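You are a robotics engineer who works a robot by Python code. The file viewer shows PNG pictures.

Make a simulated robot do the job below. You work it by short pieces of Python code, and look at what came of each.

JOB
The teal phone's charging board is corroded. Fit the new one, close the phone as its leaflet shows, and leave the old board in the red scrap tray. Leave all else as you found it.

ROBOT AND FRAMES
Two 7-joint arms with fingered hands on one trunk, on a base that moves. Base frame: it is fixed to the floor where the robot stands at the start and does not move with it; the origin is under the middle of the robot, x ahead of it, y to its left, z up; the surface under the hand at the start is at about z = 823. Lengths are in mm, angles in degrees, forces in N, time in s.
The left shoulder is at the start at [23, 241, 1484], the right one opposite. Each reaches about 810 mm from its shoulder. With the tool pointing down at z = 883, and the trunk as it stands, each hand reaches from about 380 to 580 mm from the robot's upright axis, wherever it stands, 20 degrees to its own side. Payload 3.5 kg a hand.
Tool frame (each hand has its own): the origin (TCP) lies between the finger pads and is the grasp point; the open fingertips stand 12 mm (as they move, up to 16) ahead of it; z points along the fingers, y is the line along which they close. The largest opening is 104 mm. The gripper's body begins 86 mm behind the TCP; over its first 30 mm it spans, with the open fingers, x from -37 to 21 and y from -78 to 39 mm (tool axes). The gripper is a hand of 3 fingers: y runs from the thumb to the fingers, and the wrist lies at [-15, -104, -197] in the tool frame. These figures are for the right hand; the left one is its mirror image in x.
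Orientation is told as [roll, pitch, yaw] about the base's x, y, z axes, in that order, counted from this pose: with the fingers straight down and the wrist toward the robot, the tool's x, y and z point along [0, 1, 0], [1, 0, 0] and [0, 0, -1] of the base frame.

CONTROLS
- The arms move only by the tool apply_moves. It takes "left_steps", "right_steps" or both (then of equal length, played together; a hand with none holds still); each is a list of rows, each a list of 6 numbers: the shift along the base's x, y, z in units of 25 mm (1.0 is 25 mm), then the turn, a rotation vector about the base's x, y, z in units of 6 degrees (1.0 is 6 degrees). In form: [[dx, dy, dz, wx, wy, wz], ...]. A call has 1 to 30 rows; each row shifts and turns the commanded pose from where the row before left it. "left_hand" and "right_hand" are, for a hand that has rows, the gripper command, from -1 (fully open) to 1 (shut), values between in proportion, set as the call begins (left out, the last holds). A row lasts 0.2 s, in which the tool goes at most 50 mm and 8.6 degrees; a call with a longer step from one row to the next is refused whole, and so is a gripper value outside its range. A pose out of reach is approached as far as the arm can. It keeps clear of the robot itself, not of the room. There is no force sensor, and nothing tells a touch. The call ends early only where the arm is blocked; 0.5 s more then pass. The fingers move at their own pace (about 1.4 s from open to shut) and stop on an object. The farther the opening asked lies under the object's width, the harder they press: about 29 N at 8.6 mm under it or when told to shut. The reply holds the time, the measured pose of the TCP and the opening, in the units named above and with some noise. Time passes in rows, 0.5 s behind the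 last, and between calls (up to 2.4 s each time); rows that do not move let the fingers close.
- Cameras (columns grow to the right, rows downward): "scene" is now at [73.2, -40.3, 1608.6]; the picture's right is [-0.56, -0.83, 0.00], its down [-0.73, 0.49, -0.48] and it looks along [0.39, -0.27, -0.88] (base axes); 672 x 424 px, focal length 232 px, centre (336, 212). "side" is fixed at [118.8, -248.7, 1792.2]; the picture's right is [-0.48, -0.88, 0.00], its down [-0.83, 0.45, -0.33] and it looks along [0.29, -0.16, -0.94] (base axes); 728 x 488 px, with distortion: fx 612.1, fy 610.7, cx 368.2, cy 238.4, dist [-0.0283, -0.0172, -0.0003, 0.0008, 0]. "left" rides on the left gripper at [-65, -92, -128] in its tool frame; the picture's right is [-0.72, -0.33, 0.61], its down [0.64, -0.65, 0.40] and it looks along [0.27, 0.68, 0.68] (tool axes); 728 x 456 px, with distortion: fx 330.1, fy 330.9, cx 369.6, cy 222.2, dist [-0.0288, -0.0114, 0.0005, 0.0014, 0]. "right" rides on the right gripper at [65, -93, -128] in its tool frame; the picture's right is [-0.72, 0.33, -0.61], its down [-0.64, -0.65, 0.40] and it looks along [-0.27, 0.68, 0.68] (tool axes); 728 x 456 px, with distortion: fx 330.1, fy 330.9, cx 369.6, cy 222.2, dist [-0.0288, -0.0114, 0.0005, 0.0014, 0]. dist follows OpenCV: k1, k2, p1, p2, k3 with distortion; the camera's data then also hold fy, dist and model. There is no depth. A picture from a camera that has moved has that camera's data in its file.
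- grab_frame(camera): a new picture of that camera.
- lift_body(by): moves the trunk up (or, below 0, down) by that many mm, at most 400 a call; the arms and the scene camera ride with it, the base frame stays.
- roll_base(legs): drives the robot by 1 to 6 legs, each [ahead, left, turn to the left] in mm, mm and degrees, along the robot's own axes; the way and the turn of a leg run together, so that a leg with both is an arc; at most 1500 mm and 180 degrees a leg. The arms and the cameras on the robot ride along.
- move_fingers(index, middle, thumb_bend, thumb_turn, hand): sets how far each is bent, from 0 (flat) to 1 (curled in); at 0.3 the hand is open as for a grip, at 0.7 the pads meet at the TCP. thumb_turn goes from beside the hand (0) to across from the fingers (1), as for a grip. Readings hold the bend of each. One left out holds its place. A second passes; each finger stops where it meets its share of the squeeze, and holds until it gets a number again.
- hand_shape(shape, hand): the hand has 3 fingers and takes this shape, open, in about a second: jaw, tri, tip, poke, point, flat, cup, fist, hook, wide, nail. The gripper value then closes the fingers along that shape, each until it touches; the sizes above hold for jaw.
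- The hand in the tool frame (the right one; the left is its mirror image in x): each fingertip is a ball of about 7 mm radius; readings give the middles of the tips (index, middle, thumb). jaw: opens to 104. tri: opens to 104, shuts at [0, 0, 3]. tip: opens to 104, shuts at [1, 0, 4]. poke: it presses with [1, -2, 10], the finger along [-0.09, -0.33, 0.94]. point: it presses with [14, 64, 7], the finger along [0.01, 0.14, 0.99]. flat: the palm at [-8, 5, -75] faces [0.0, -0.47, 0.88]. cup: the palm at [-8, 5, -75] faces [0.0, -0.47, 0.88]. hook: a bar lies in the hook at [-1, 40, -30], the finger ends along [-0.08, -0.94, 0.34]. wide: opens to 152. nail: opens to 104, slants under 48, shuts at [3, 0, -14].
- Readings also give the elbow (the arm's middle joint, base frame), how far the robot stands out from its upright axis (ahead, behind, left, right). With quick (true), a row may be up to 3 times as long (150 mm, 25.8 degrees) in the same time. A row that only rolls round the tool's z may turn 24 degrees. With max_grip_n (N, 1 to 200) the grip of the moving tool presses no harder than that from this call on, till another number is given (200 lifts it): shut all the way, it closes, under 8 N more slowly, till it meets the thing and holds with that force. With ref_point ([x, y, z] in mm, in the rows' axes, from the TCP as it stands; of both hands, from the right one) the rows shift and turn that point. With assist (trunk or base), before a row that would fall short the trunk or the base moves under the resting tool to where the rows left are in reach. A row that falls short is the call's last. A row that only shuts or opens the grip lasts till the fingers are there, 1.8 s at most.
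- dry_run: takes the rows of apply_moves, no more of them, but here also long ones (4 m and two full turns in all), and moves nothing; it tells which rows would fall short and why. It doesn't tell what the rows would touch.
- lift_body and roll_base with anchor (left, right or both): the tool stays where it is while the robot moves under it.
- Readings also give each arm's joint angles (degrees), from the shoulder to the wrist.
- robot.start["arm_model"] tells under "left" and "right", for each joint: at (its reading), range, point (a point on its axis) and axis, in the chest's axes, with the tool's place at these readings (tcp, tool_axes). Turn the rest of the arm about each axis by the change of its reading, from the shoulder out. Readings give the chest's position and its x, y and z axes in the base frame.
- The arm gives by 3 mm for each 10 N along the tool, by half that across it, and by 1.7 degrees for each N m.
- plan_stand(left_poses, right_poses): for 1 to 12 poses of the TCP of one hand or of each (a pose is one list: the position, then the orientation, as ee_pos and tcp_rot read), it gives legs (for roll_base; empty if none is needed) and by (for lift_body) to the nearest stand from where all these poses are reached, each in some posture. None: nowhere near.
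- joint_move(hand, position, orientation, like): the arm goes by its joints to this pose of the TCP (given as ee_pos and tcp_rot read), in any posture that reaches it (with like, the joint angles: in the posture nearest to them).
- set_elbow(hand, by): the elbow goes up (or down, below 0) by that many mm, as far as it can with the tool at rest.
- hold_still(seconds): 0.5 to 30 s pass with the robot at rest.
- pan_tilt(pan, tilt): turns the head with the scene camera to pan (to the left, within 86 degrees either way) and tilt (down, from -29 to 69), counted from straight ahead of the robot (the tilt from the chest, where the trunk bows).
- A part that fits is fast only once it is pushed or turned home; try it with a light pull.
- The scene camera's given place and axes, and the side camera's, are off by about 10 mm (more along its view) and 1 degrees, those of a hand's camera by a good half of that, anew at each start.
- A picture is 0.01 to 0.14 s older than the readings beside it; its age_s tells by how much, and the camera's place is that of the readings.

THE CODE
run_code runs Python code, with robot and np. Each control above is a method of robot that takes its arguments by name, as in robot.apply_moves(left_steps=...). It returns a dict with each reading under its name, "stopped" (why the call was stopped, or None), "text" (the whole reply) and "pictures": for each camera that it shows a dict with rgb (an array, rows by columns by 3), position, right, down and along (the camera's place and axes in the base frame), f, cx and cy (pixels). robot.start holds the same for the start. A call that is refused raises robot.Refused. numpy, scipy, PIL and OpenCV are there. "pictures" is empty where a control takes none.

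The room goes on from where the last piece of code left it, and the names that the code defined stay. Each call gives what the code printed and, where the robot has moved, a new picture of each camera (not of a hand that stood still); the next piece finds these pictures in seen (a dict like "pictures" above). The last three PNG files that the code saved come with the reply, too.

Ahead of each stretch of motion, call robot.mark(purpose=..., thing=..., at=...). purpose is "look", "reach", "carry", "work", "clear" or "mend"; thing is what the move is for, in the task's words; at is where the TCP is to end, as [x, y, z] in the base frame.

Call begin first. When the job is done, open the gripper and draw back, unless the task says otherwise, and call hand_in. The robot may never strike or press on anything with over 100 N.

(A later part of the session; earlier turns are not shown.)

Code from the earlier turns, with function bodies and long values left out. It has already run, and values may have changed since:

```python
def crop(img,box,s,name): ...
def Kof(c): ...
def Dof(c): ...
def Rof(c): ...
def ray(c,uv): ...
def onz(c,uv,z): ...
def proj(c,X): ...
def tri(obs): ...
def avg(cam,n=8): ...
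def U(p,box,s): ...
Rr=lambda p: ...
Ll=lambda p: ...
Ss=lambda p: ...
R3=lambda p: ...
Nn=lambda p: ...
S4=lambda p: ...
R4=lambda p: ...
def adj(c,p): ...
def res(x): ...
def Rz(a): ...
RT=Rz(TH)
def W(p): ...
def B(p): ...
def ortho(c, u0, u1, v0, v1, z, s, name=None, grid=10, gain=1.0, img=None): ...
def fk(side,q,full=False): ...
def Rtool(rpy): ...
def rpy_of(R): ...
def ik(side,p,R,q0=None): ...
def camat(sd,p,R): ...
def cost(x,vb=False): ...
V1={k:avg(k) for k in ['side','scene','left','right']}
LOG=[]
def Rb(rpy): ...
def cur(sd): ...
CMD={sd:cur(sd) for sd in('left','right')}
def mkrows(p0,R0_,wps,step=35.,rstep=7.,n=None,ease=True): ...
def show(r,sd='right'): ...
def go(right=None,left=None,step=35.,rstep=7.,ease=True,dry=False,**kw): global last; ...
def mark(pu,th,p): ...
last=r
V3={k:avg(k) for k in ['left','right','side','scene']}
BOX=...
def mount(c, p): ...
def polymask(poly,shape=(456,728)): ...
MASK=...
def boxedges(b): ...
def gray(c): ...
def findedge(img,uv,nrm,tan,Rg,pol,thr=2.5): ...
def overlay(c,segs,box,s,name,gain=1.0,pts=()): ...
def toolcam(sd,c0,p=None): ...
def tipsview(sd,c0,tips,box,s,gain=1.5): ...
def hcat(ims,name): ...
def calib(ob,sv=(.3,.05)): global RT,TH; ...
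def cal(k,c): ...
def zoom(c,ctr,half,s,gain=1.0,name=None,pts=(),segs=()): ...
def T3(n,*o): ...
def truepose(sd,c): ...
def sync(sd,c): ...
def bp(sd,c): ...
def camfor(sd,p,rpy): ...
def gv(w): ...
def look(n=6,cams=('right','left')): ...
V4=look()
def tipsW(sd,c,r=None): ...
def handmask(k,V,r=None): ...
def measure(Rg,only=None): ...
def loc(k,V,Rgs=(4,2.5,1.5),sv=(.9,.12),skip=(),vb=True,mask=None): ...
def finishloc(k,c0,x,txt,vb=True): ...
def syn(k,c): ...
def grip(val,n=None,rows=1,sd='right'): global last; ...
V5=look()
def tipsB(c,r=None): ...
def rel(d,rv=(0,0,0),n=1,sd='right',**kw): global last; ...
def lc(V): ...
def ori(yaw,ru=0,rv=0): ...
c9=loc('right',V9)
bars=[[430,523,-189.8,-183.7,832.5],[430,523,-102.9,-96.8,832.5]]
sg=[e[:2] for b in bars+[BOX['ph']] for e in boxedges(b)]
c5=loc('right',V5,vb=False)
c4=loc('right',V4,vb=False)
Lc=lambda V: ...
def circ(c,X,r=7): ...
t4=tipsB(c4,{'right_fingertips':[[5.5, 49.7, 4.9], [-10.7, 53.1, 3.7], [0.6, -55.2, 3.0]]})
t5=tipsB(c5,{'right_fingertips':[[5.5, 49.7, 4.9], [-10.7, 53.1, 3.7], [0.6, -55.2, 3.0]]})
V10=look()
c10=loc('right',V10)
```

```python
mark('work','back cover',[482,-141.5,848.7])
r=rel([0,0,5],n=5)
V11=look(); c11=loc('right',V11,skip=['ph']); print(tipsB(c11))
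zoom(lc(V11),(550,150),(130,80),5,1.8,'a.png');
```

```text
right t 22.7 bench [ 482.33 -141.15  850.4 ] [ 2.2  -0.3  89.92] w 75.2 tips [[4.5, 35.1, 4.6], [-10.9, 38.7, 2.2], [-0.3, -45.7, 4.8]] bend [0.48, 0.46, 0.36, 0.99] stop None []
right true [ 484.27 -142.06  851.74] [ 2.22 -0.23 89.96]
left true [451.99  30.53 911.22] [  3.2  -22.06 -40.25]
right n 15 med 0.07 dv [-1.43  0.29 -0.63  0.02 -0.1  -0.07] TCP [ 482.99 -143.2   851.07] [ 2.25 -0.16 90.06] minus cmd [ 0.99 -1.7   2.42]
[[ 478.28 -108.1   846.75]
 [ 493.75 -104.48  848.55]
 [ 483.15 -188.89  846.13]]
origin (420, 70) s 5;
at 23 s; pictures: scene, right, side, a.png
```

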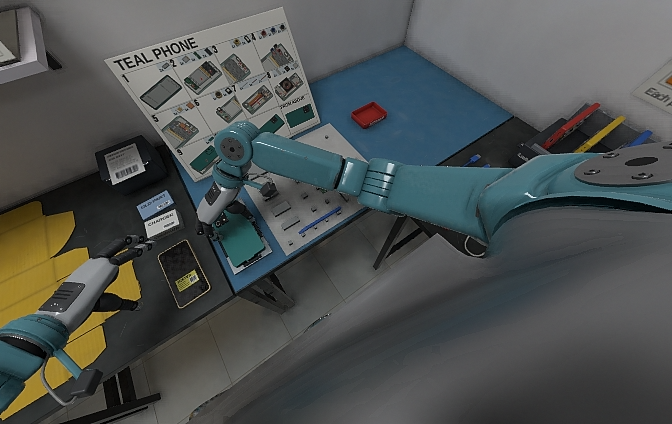

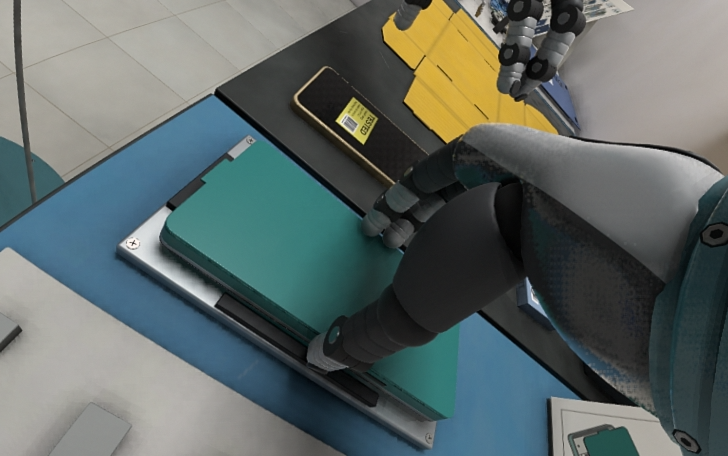

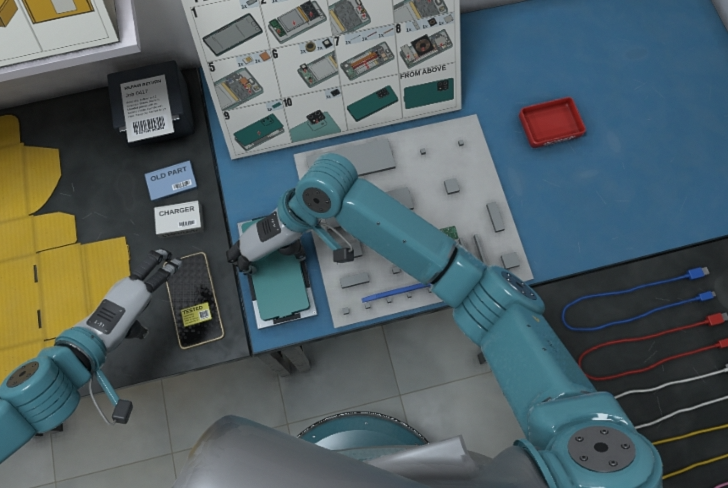

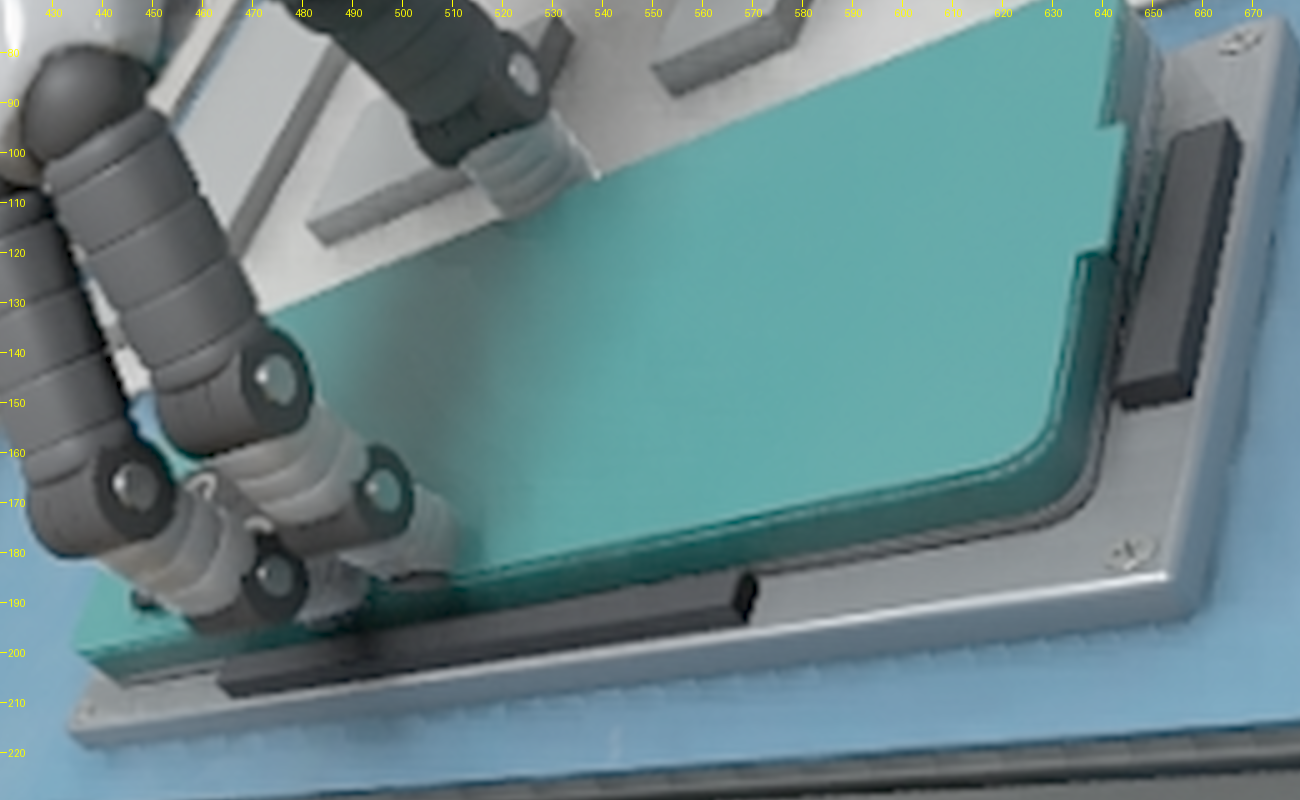

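```python
mark('mend','teal phone',[482,-141.5,845])
r=rel([0,0,-3.5],[3,0,0],n=4)
r=grip(gv(100))
mark('clear','teal phone',[482,-141.5,865])
r=rel([0,0,20],[-2.6,-2.5,0],n=2)
V12=look(); c12=loc('right',V12); l12=loc('left',V12,skip=[('mat',3)])
sg=[e[:2] for b in [BOX['ph']] for e in boxedges(b)]
zoom(l12,(550,140),(130,80),5,1.8,'a.png',segs=sg);
```

```text
right t 23.7 bench [ 482.77 -141.24  847.9 ] [ 2.1  -3.2  90.12] w 74.4 tips [[4.5, 35.1, 4.6], [-10.9, 38.7, 2.2], [0.4, -45.1, 4.3]] bend [0.48, 0.46, 0.36, 0.99] stop None []
right t 25.4 bench [ 482.01 -140.72  844.6 ] [ 2.4  -2.8  90.22] w 94.2 tips [[6.2, 57.0, 3.3], [-11.1, 58.2, 4.7], [0.5, -57.6, 2.4]] bend [0.32, 0.31, 0.35, 0.97] stop None []
right t 26.1 bench [ 481.66 -141.33  865.1 ] [-0.1  -0.2  90.22] w 93.9 tips [[6.2, 57.0, 3.3], [-11.1, 58.2, 4.7], [0.5, -57.6, 2.4]] bend [0.32, 0.31, 0.35, 0.97] stop None []
right true [ 481.03 -141.9   865.7 ] [-0.12 -0.17 90.17]
left true [452.3   30.77 911.05] [  3.16 -22.05 -40.23]
right n 38 med 0.13 dv [-1.51  0.78  1.44 -0.15 -0.22 -0.05] TCP [ 480.65 -142.47  862.95] [-0.06  0.09 90.2 ] minus cmd [-1.35 -0.97 -2.2 ]
left n 87 med 0.08 dv [ 0.41 -0.61 -0.99  0.01 -0.08  0.01] TCP [451.31  30.49 911.65] [  3.21 -22.11 -40.22] minus cmd [-0.63 -0.78 -0.48]
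origin (420, 60) s 5;
at 27 s; pictures: scene, right, side, a.png
```

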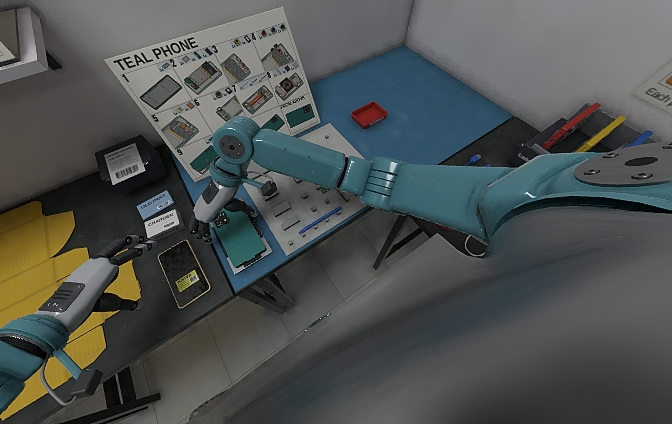

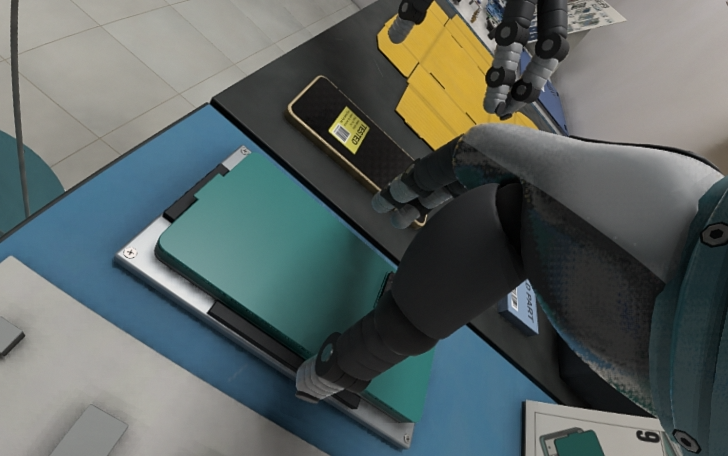

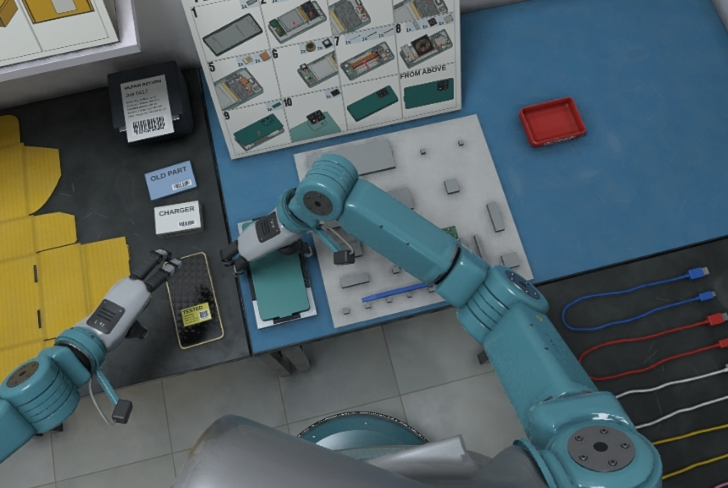

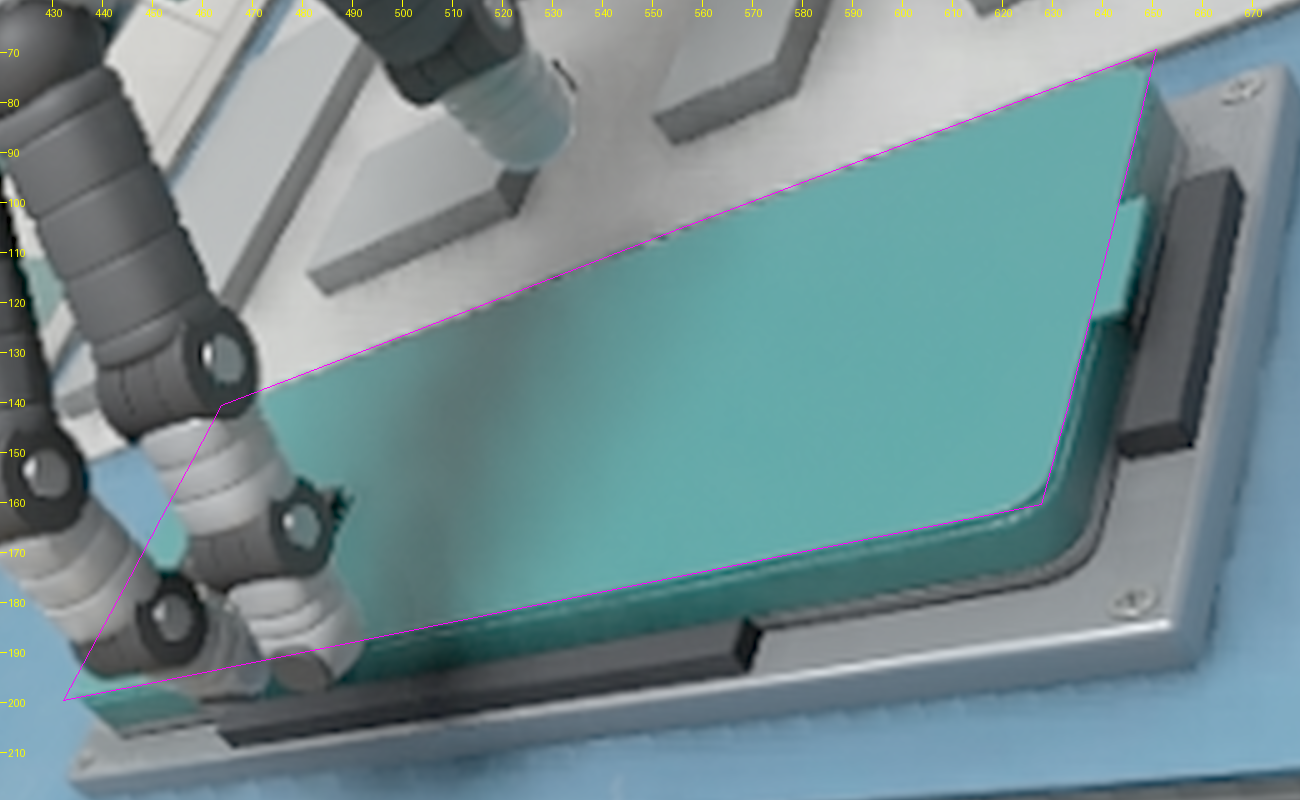

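```python
CMD['right']=(W([481.5,-141.7,864.5]),RT@ori(90.2,0,0))
mark('reach','pry tool',[393,-329,845])
r=robot.hand_shape(shape='nail',hand='right'); last=r; show(r)
r=go(right=[([450,-220,885],ori(55)),([393,-329,868],ori(0)),([393,-329,845],ori(0))],right_hand=gv(20))
V13=look(cams=('right',)); BOXPH=BOX['ph']; c=loc('right',V13); print(tipsB(c))
zoom(c,(340,270),(170,130),4,1.4,'a.png',pts=tipsB(c));
```

```text
right t 27.5 bench [ 481.58 -141.04  865.  ] [ 0.   -0.3  90.22] w 95.1 tips [[1.8, 55.7, 4.0], [-8.9, -2.4, -45.4], [0.3, -59.9, 1.6]] bend [0.32, 0.92, 0.33, 0.97] stop None []
right t 31.0 bench [ 391.35 -328.24  842.8 ] [ 0.2  -0.3  -0.28] w 20.1 tips [[1.6, 18.0, -14.5], [-8.9, -4.3, -47.2], [3.1, -18.3, -15.4]] bend [0.72, 0.93, 0.5, 1.0] stop None []
right true [ 391.7  -328.93  844.89] [ 0.06 -0.28 -0.23]
right n 148 med 0.12 dv [-1.39 -1.43 -0.78  0.09  0.14 -0.  ] TCP [ 391.99 -326.97  845.49] [-0.01 -0.43 -0.24] minus cmd [-1.01  2.03  0.49]
[[ 409.88 -325.44  860.12]
 [ 387.3  -335.84  892.65]
 [ 373.59 -323.79  860.75]]
origin (170, 140) s 4;
at 31 s; pictures: scene, right, side, a.png
```

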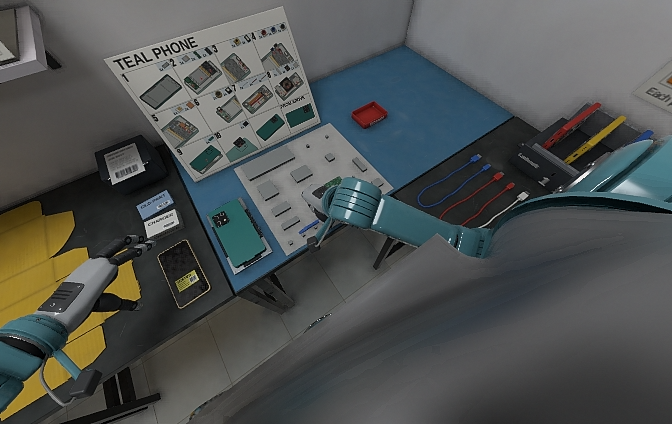

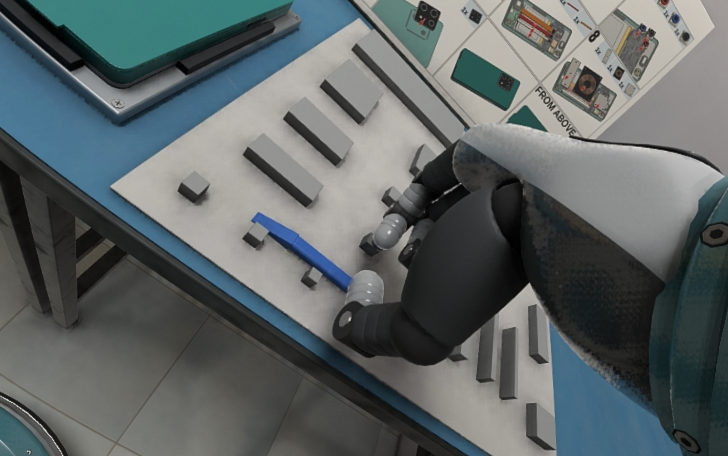

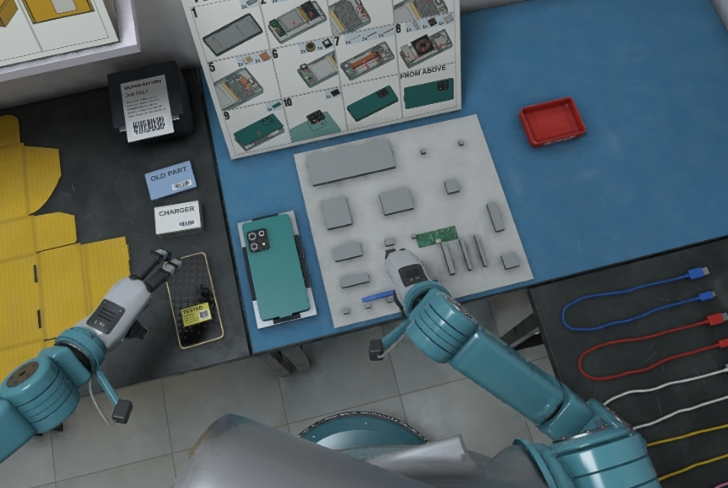

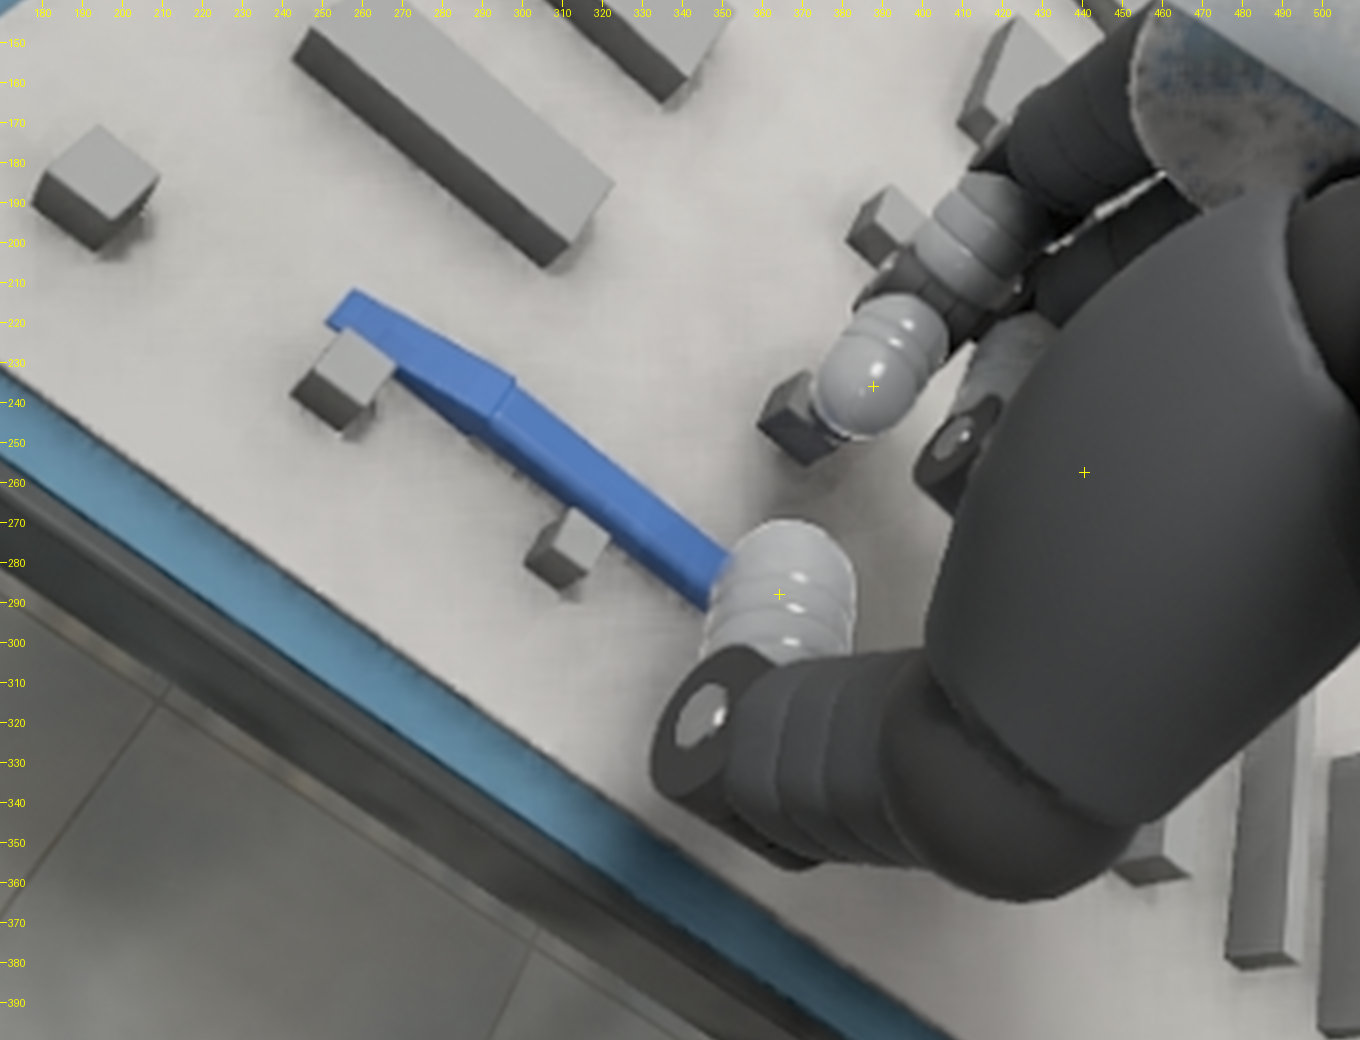

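```python
tc=toolcam('right',V13['right'])
def onx(uv,x):
    d=ray(tc,uv)[0]; return tc['position']+d*(x-tc['position'][0])/d[0]
for x in(10,12): print('thumb IP cap',onx((344.5,318.5),x))
print('thumb tip',onx((365,286),3.1),'idx tip',onx((387,235),1.6))
print('idx DIP side',onx((386,214),9.5),onx((389,207),9.5))
def prj(n,c,uv,z): X=B(onz(c,np.array(uv,float),z)); print(n,X); return X
R3c=loc('right',V3|{'right':V3['right']},mask=MASK['right'],vb=False); L1=loc('left',V1,mask=MASK['left'],vb=False)
T3('tipfar',(c,(257.8,211.5)),(R3c,U((247,562),(80,80),3)),(L1,U((261,901),(430,10),4)))
T3('tipnear',(c,(250.7,219.7)),(R3c,U((219,565),(80,80),3)),(L1,U((277,918),(430,10),4)))
T3('shfar',(c,(298.2,234)),(R3c,U((270,638),(80,80),3)),(L1,U((333,827),(430,10),4)))
T3('shnear',(c,(292,243)),(R3c,U((238,646),(80,80),3)),(L1,U((351,845),(430,10),4)))
hcat([zoom(c,(390,222),(35,40),9,2.2),zoom(c,(280,235),(40,40),9,1.5)],'a.png')
```

```text
thumb IP cap [ 10.   -40.89 -23.23]
thumb IP cap [ 12.   -43.25 -27.43]
thumb tip [  3.1  -16.97 -15.06] idx tip [  1.6   19.6  -13.08]
idx DIP side [  9.5   25.85 -18.21] [  9.5   31.91 -18.1 ]
tipfar [ 396.62 -267.13  822.93] [[-0.1, 0.6], [0.1, -0.3], [-0.1, -0.2]]
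tipnear [ 389.87 -267.16  823.35] [[0.3, 0.4], [-0.0, 0.1], [-0.3, 0.1]]
shfar [ 396.6  -290.74  830.1 ] [[0.4, 0.5], [-0.1, 0.4], [-0.7, 0.2]]
shnear [ 389.44 -290.89  830.32] [[0.8, 0.9], [0.2, -0.1], [-0.5, 0.4]]
origin (355, 182) s 9; origin (240, 195) s 9;
at 31 s; pictures: a.png
```

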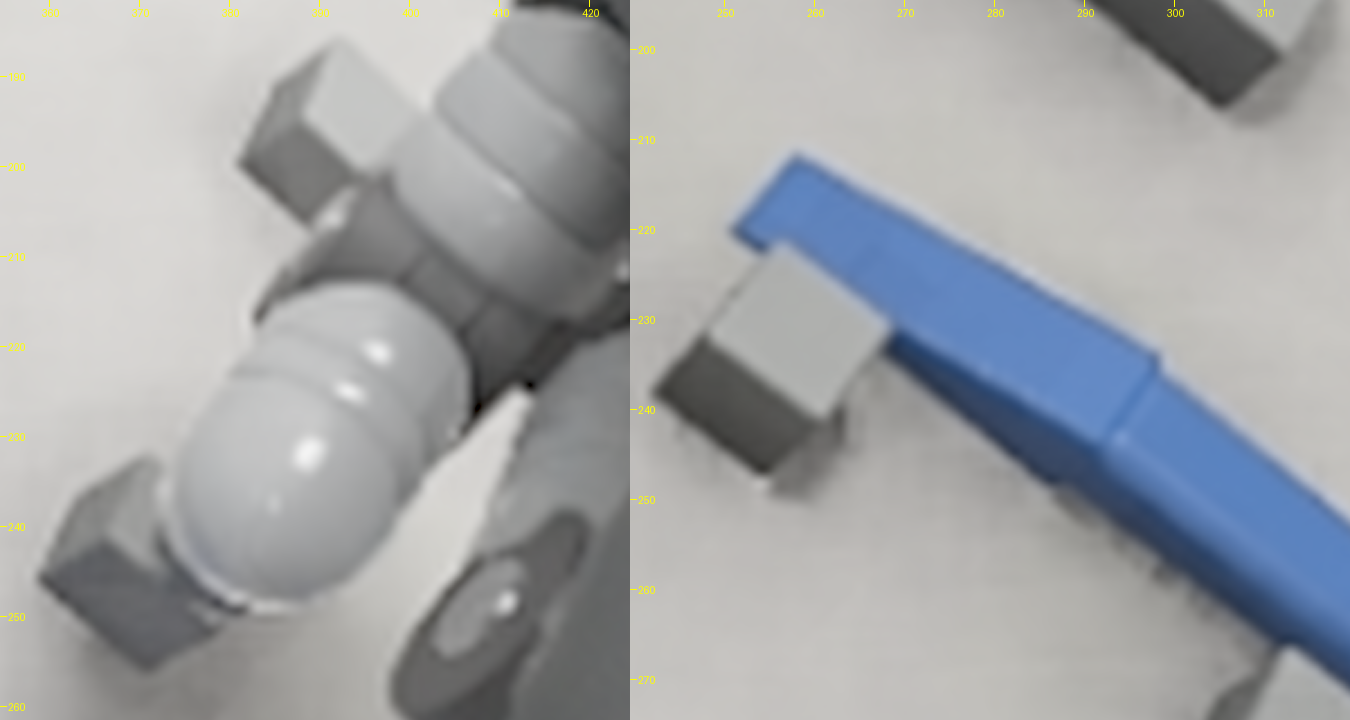

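```python
syn('right',c)
mark('reach','pry tool',[393.2,-361,816.3])
r=go(right=[([393.2,-361,835],ori(0)),([393.2,-361,816.3],ori(0))],step=14)
V14=look(cams=('right',)); c=loc('right',V14); print(tipsB(c))
i1=zoom(c,(350,260),(80,80),4,1.5,pts=tipsB(c))
r=grip(1,6)
V15=look(cams=('right',)); c=loc('right',V15); print(tipsB(c))
hcat([i1,zoom(c,(350,260),(80,80),4,1.5,pts=tipsB(c))],'a.png')
```

```text
right t 32.8 bench [ 395.95 -363.64  815.2 ] [-0.1   0.3   0.32] w 20.8 tips [[1.6, 18.0, -14.5], [-8.9, -4.3, -47.2], [3.1, -18.3, -15.4]] bend [0.72, 0.93, 0.5, 1.0] stop None []
right true [ 394.68 -364.57  817.35] [-0.05  0.31  0.29]
right n 101 med 0.10 dv [-1.09 -0.22 -0.52  0.09  0.09  0.03] TCP [ 394.38 -363.54  817.35] [-0.05  0.18  0.29] minus cmd [ 1.18 -2.54  1.05]
[[ 412.42 -361.83  831.79]
 [ 390.28 -372.41  864.58]
 [ 376.12 -360.51  832.81]]
origin (270, 180) s 4; right t 34.6 bench [ 395.93 -363.54  815.5 ] [-0.1   0.3   0.32] w 4.4 tips [[3.3, 8.7, -13.8], [-9.2, -4.0, -53.3], [3.3, -11.3, -14.6]] bend [0.75, 0.96, 0.5, 1.0] stop None []
right true [ 394.61 -364.5   817.62] [-0.02  0.31  0.32]
right n 101 med 0.10 dv [-1.08 -0.26 -0.57  0.1   0.06  0.03] TCP [ 394.3  -363.36  817.65] [-0.01  0.19  0.33] minus cmd [ 1.1  -2.36  1.35]
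[[ 403.03 -360.    831.42]
 [ 390.54 -372.57  870.96]
 [ 383.04 -360.12  832.28]]
origin (270, 180) s 4;
at 35 s; pictures: scene, right, side, a.png
```

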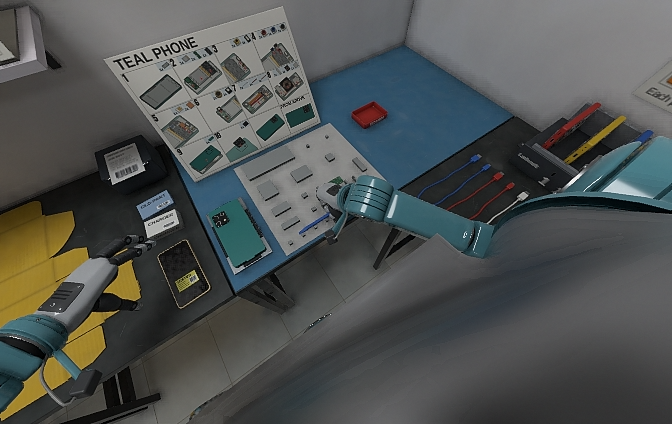

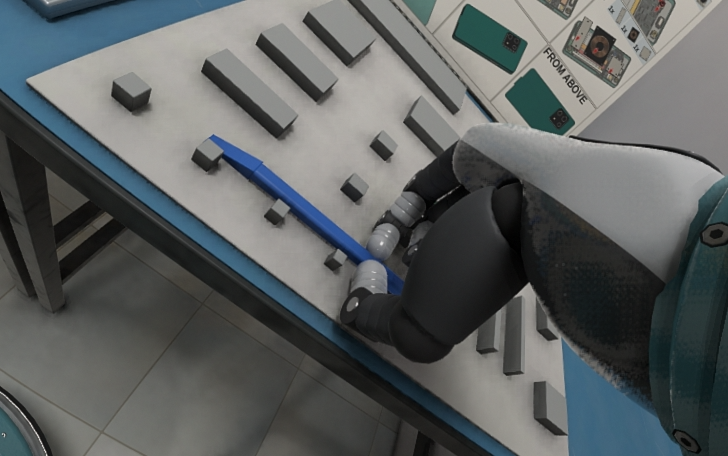

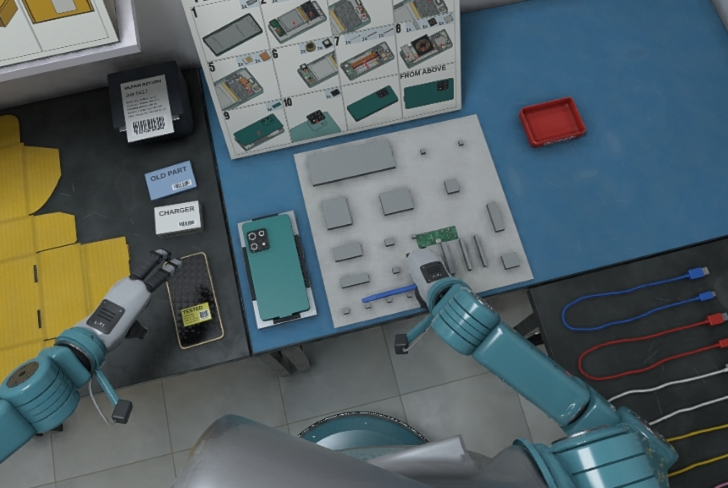

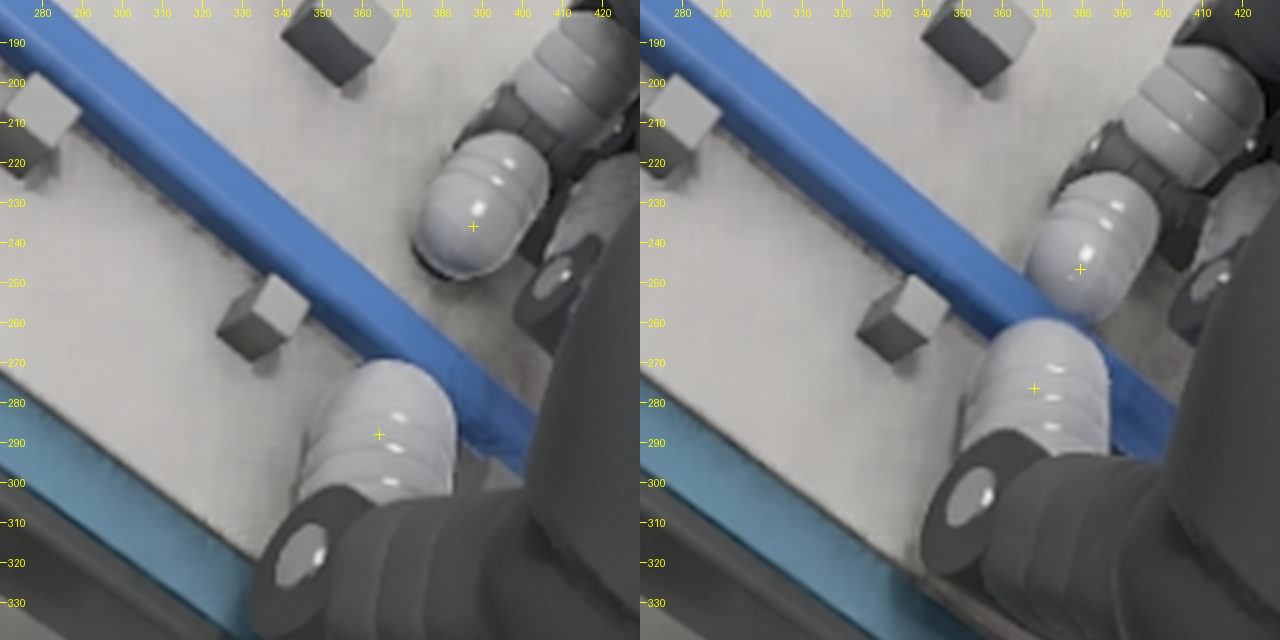

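```python
TOOLPICK=dict(cmd=(CMD['right'][0].copy(),CMD['right'][1].copy()),tcp=c['tcp'].copy())
mark('carry','pry tool',[388,-272,842])
r=rel([0,0,24],n=3)
r=go(right=[([388,-272,842],ori(-3))],step=25)
V16=look(); c=loc('right',V16); l=loc('left',V16,skip=[('mat',3)]); print(tipsB(c))
hcat([zoom(c,(280,190),(130,110),3,1.5),zoom(l,(668,85),(60,85),4,1.5)],'a.png')
```

```text
right t 35.6 bench [ 394.97 -362.66  840.1 ] [0.   0.4  0.42] w 3.9 tips [[4.2, 7.8, -12.9], [-9.5, -2.7, -57.8], [3.3, -11.3, -14.6]] bend [0.75, 1.0, 0.5, 1.0] stop None []
right t 37.1 bench [ 387.15 -274.42  840.  ] [-0.2   0.3  -2.58] w 3.9 tips [[4.2, 7.8, -12.9], [-9.5, -2.7, -57.8], [3.3, -11.3, -14.6]] bend [0.75, 1.0, 0.5, 1.0] stop None []
right true [ 387.11 -276.41  840.07] [-0.12  0.47 -2.62]
left true [452.27  30.89 911.08] [  3.17 -22.06 -40.25]
right n 116 med 0.10 dv [-1.59 -1.37 -0.04  0.14  0.16  0.02] TCP [ 388.02 -274.51  840.08] [-0.16  0.26 -2.62] minus cmd [ 0.02 -2.51 -1.92]
left n 157 med 0.06 dv [ 0.01 -0.8  -1.27 -0.   -0.06  0.05] TCP [451.2   30.77 912.14] [  3.25 -22.08 -40.26] minus cmd [-0.75 -0.5   0.02]
[[ 396.07 -270.64  852.93]
 [ 385.16 -283.73  897.92]
 [ 376.95 -270.66  854.72]]
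origin (150, 80) s 3; origin (608, 0) s 4;
at 37 s; pictures: scene, right, side, a.png
```

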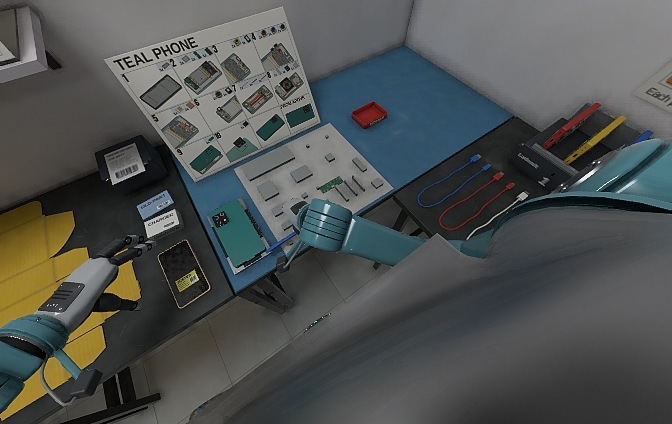

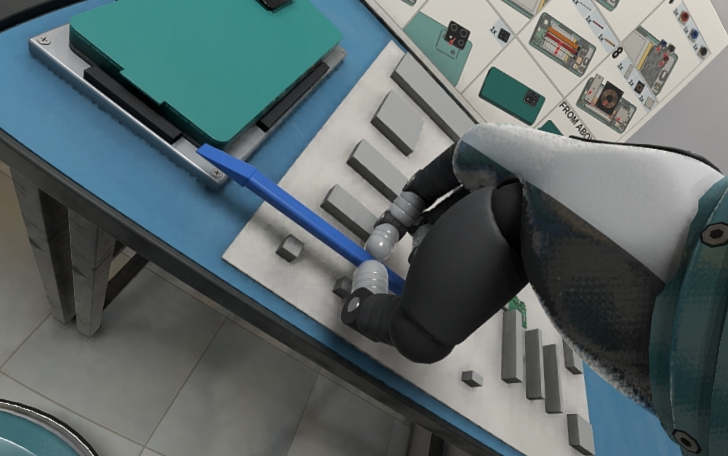

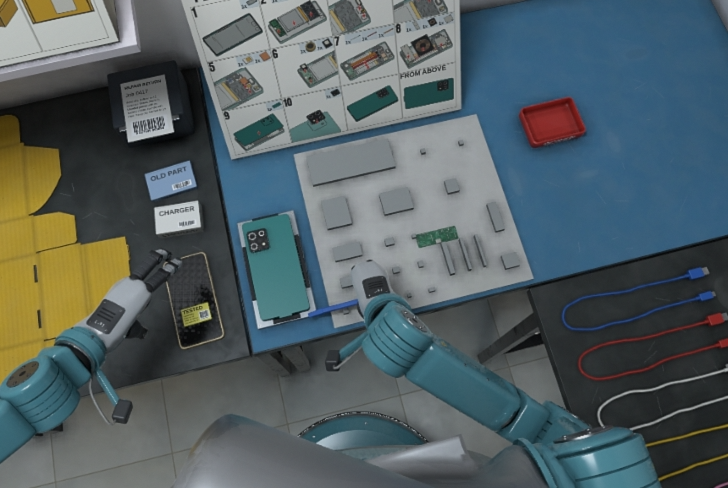

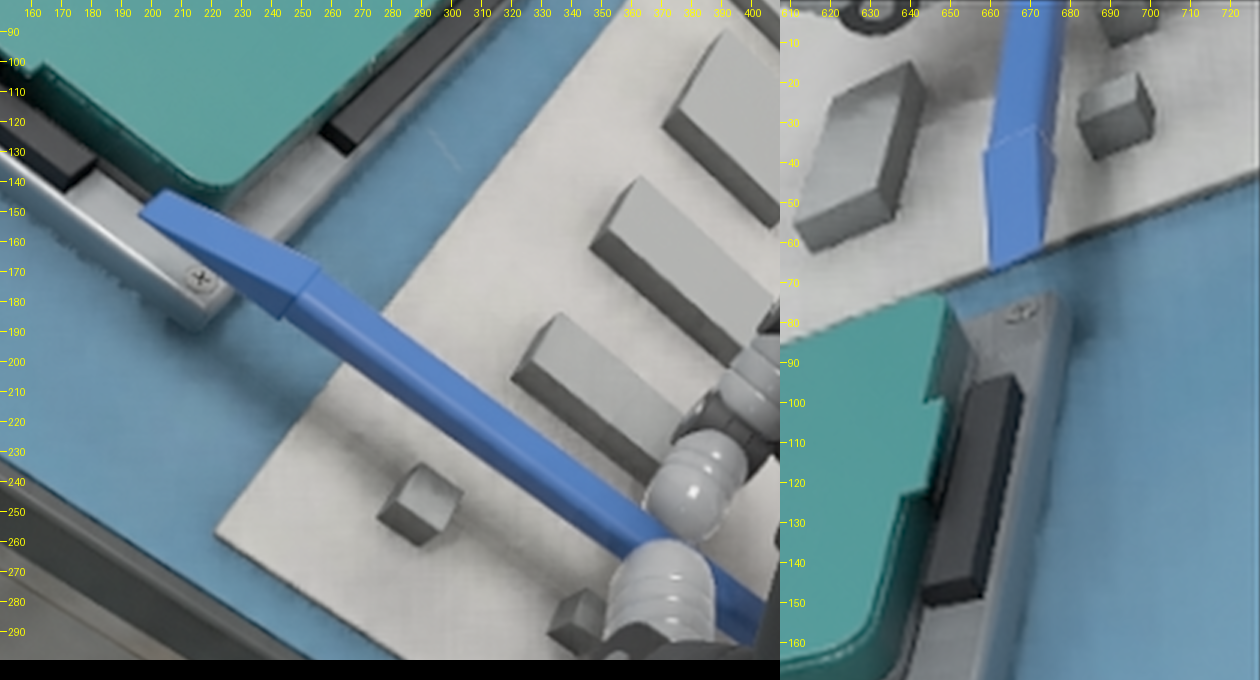

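```python
hcat([zoom(c,(225,160),(40,35),8,1.5),zoom(l,(665,55),(30,35),8,1.5)],'a.png')
a=T3('tipfar',(c,(204,142.2)),(l,(660.3,66.8))); b=T3('tipnear',(c,(195,150.7)),(l,(673,61.7)))
e=T3('shfar',(c,(256.5,167.5)),(l,(658.3,37.3))); f=T3('shnear',(c,(247.5,177)),(l,(671,31.2)))
T3('tabR in',(c,(164,100.5)),(l,(643.5,100)))
T3('screwNR',(c,(216.3,172)),(l,(667.7,77.3)))
T3('barR out top',(c,(170.5,138)),(l,(665.3,93)))
T3('barR out bot',(c,(172,143.5)),(l,(668.3,99.3)))
print((np.array([a,b,e,f])-c['tcp'])@c['Rt'])
```

```text
origin (185, 125) s 8; origin (635, 20) s 8; tipfar [ 388.94 -178.04  844.19] [[-0.1, 0.1], [-0.1, -0.0]]
tipnear [ 382.23 -178.34  844.35] [[-0.3, 0.2], [-0.3, -0.0]]
shfar [ 390.26 -201.61  851.04] [[-0.2, 0.1], [-0.2, -0.0]]
shnear [ 382.81 -201.5   851.49] [[0.0, -0.0], [0.0, 0.0]]
tabR in [ 395.93 -153.66  841.25] [[-0.0, 0.0], [-0.0, -0.0]]
screwNR [ 391.38 -187.91  828.51] [[-0.2, 0.2], [-0.2, -0.0]]
barR out top [ 388.27 -164.91  833.17] [[0.4, -0.4], [0.5, 0.1]]
barR out bot [ 389.21 -165.53  827.89] [[-0.8, 0.7], [-0.9, -0.1]]
[[ 96.4   -3.5   -4.36]
 [ 95.79 -10.2   -4.49]
 [ 72.89  -1.14 -11.15]
 [ 72.67  -8.59 -11.58]]
at 37 s; pictures: a.png
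```

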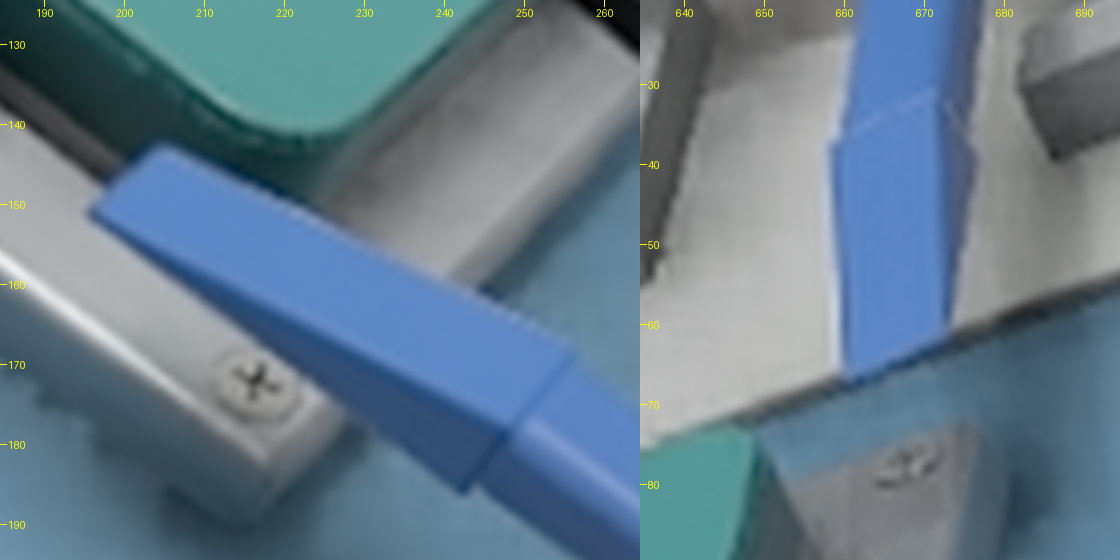

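```python
TIPF=np.array([96.4,-3.5,-4.4])   # far corner of the blade, tool frame
syn('right',c)
def bytip(tip,R): return (np.array(tip)-R@TIPF,R)
Ro=ori(-4.2,-3,0)
mark('work','back cover tab, with the pry tool',bytip([395,-158,833.2],Ro)[0])
r=go(right=[bytip([393.5,-166,838],Ro),bytip([394.8,-158,833.2],Ro)],step=8)
V17=look(); c=loc('right',V17); l=loc('left',V17,skip=[('mat',3)])
print(c['tcp']+c['Rt']@TIPF)
tp=c['tcp']+c['Rt']@TIPF
hcat([zoom(c,tp,(45,35),8,1.8,pts=[tp]),zoom(l,tp,(30,35),8,1.8,pts=[tp])],'a.png')
```

```text
right t 38.2 bench [ 394.19 -253.73  834.6 ] [-2.6  -0.1  -4.38] w 3.8 tips [[4.2, 7.8, -12.9], [-9.5, -2.7, -57.8], [1.9, -11.2, -15.1]] bend [0.75, 1.0, 0.5, 1.0] stop None []
right true [ 393.23 -255.23  834.04] [-2.79 -0.14 -4.57]
left true [452.36  30.97 910.95] [  3.17 -22.04 -40.23]
right n 98 med 0.09 dv [-0.68 -1.08 -1.52  0.16  0.16  0.02] TCP [ 393.31 -253.65  835.45] [-2.83 -0.36 -4.54] minus cmd [2.08 0.85 1.6 ]
left n 145 med 0.06 dv [-0.06 -0.65 -1.38 -0.01 -0.06  0.05] TCP [451.24  31.05 911.99] [  3.24 -22.06 -40.24] minus cmd [-0.71 -0.21 -0.13]
[ 397.47 -157.18  835.07]
origin (159, 107) s 8; origin (616, 69) s 8;
at 38 s; pictures: scene, right, side, a.png
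```

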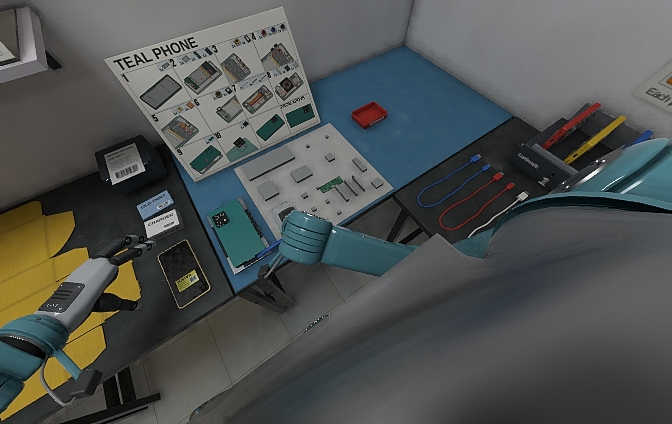

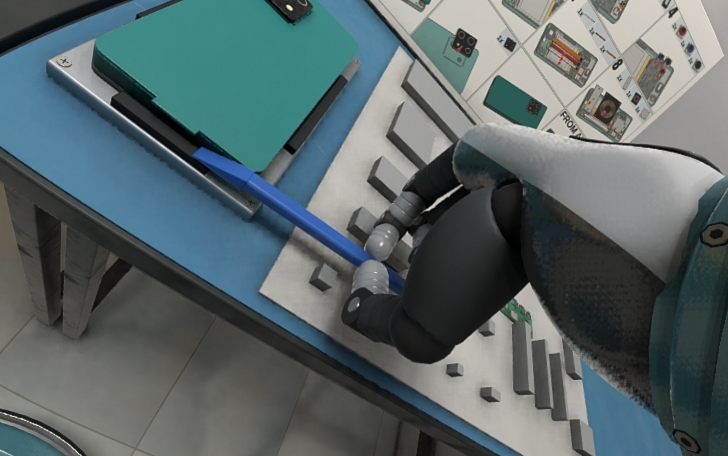

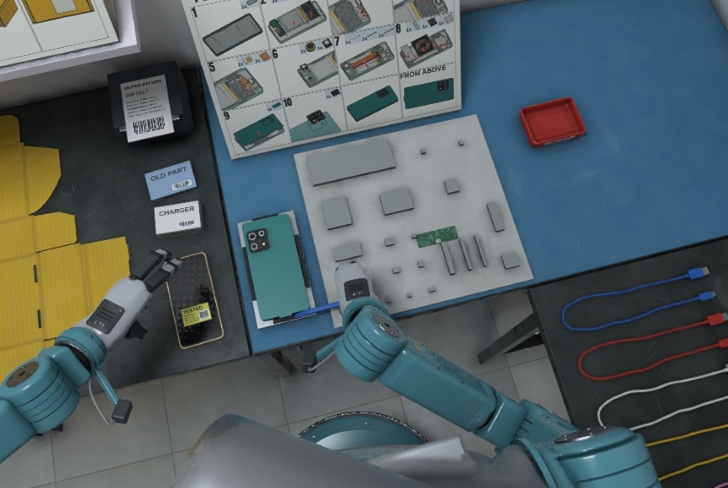

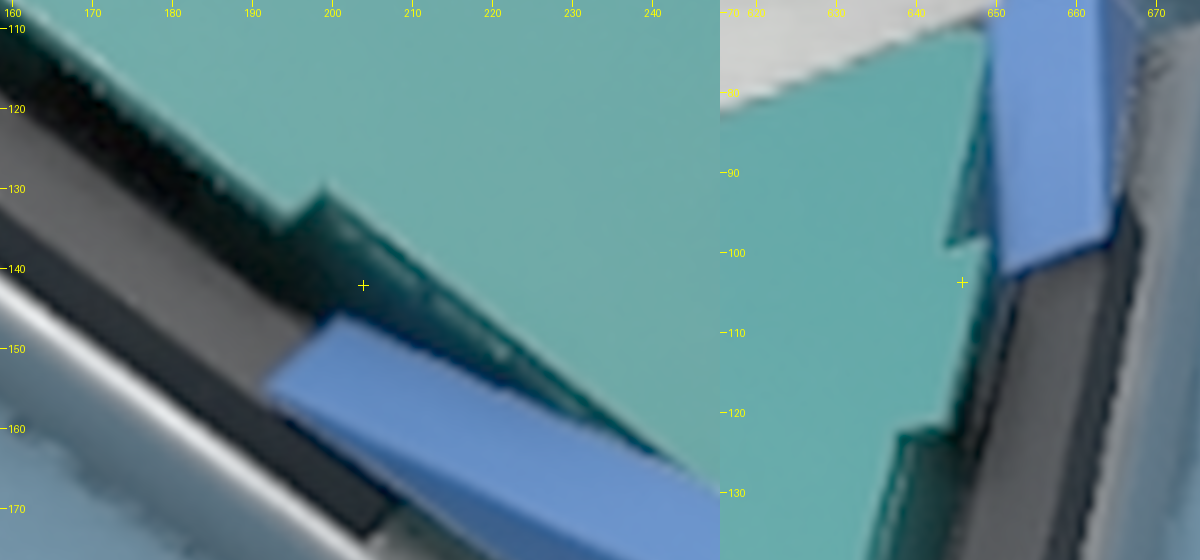

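```python
a=T3('tipfar',(c,(201,145.5)),(l,(651,103.2))); b=T3('tipnear',(c,(191,154.7)),(l,(664,98)))
dz=833.0-a[2]; du=float(np.clip(395.3-a[0],-1,1))
print(du,dz)
r=rel([du-0.5,-135-a[1],dz-0.3],n=4)
V18=look(); c=loc('right',V18); l=loc('left',V18,skip=[('mat',3)])
hcat([zoom(c,(395,-150,836),(50,40),7,2.0),zoom(l,(395,-150,836),(35,40),7,2.0)],'a.png')
```

```text
tipfar [ 395.15 -157.24  834.5 ] [[-0.5, 0.5], [-0.5, -0.1]]
tipnear [ 387.84 -157.33  835.21] [[-0.3, 0.2], [-0.3, -0.0]]
0.15309654635404968 -1.4990760989040837
right t 39.4 bench [ 393.34 -232.13  833.4 ] [-2.7  -0.1  -4.48] w 3.4 tips [[4.2, 7.8, -12.9], [-9.5, -2.7, -57.8], [2.3, -10.7, -15.1]] bend [0.75, 1.0, 0.5, 1.0] stop None []
right true [ 394.16 -233.49  834.04] [-2.82 -0.17 -4.68]
left true [452.36  30.96 910.95] [  3.17 -22.04 -40.24]
right n 93 med 0.15 dv [-1.31  0.58 -1.8   0.2   0.06 -0.05] TCP [ 392.75 -232.1   834.46] [-2.84 -0.33 -4.54] minus cmd [1.87 0.16 2.41]
left n 132 med 0.06 dv [ 0.18 -0.89 -1.71 -0.03 -0.1   0.06] TCP [450.86  30.96 912.13] [  3.28 -22.07 -40.22] minus cmd [-1.08 -0.3   0.  ]
origin (181, 124) s 7; origin (612, 69) s 7;
at 39 s; pictures: scene, right, side, a.png
```

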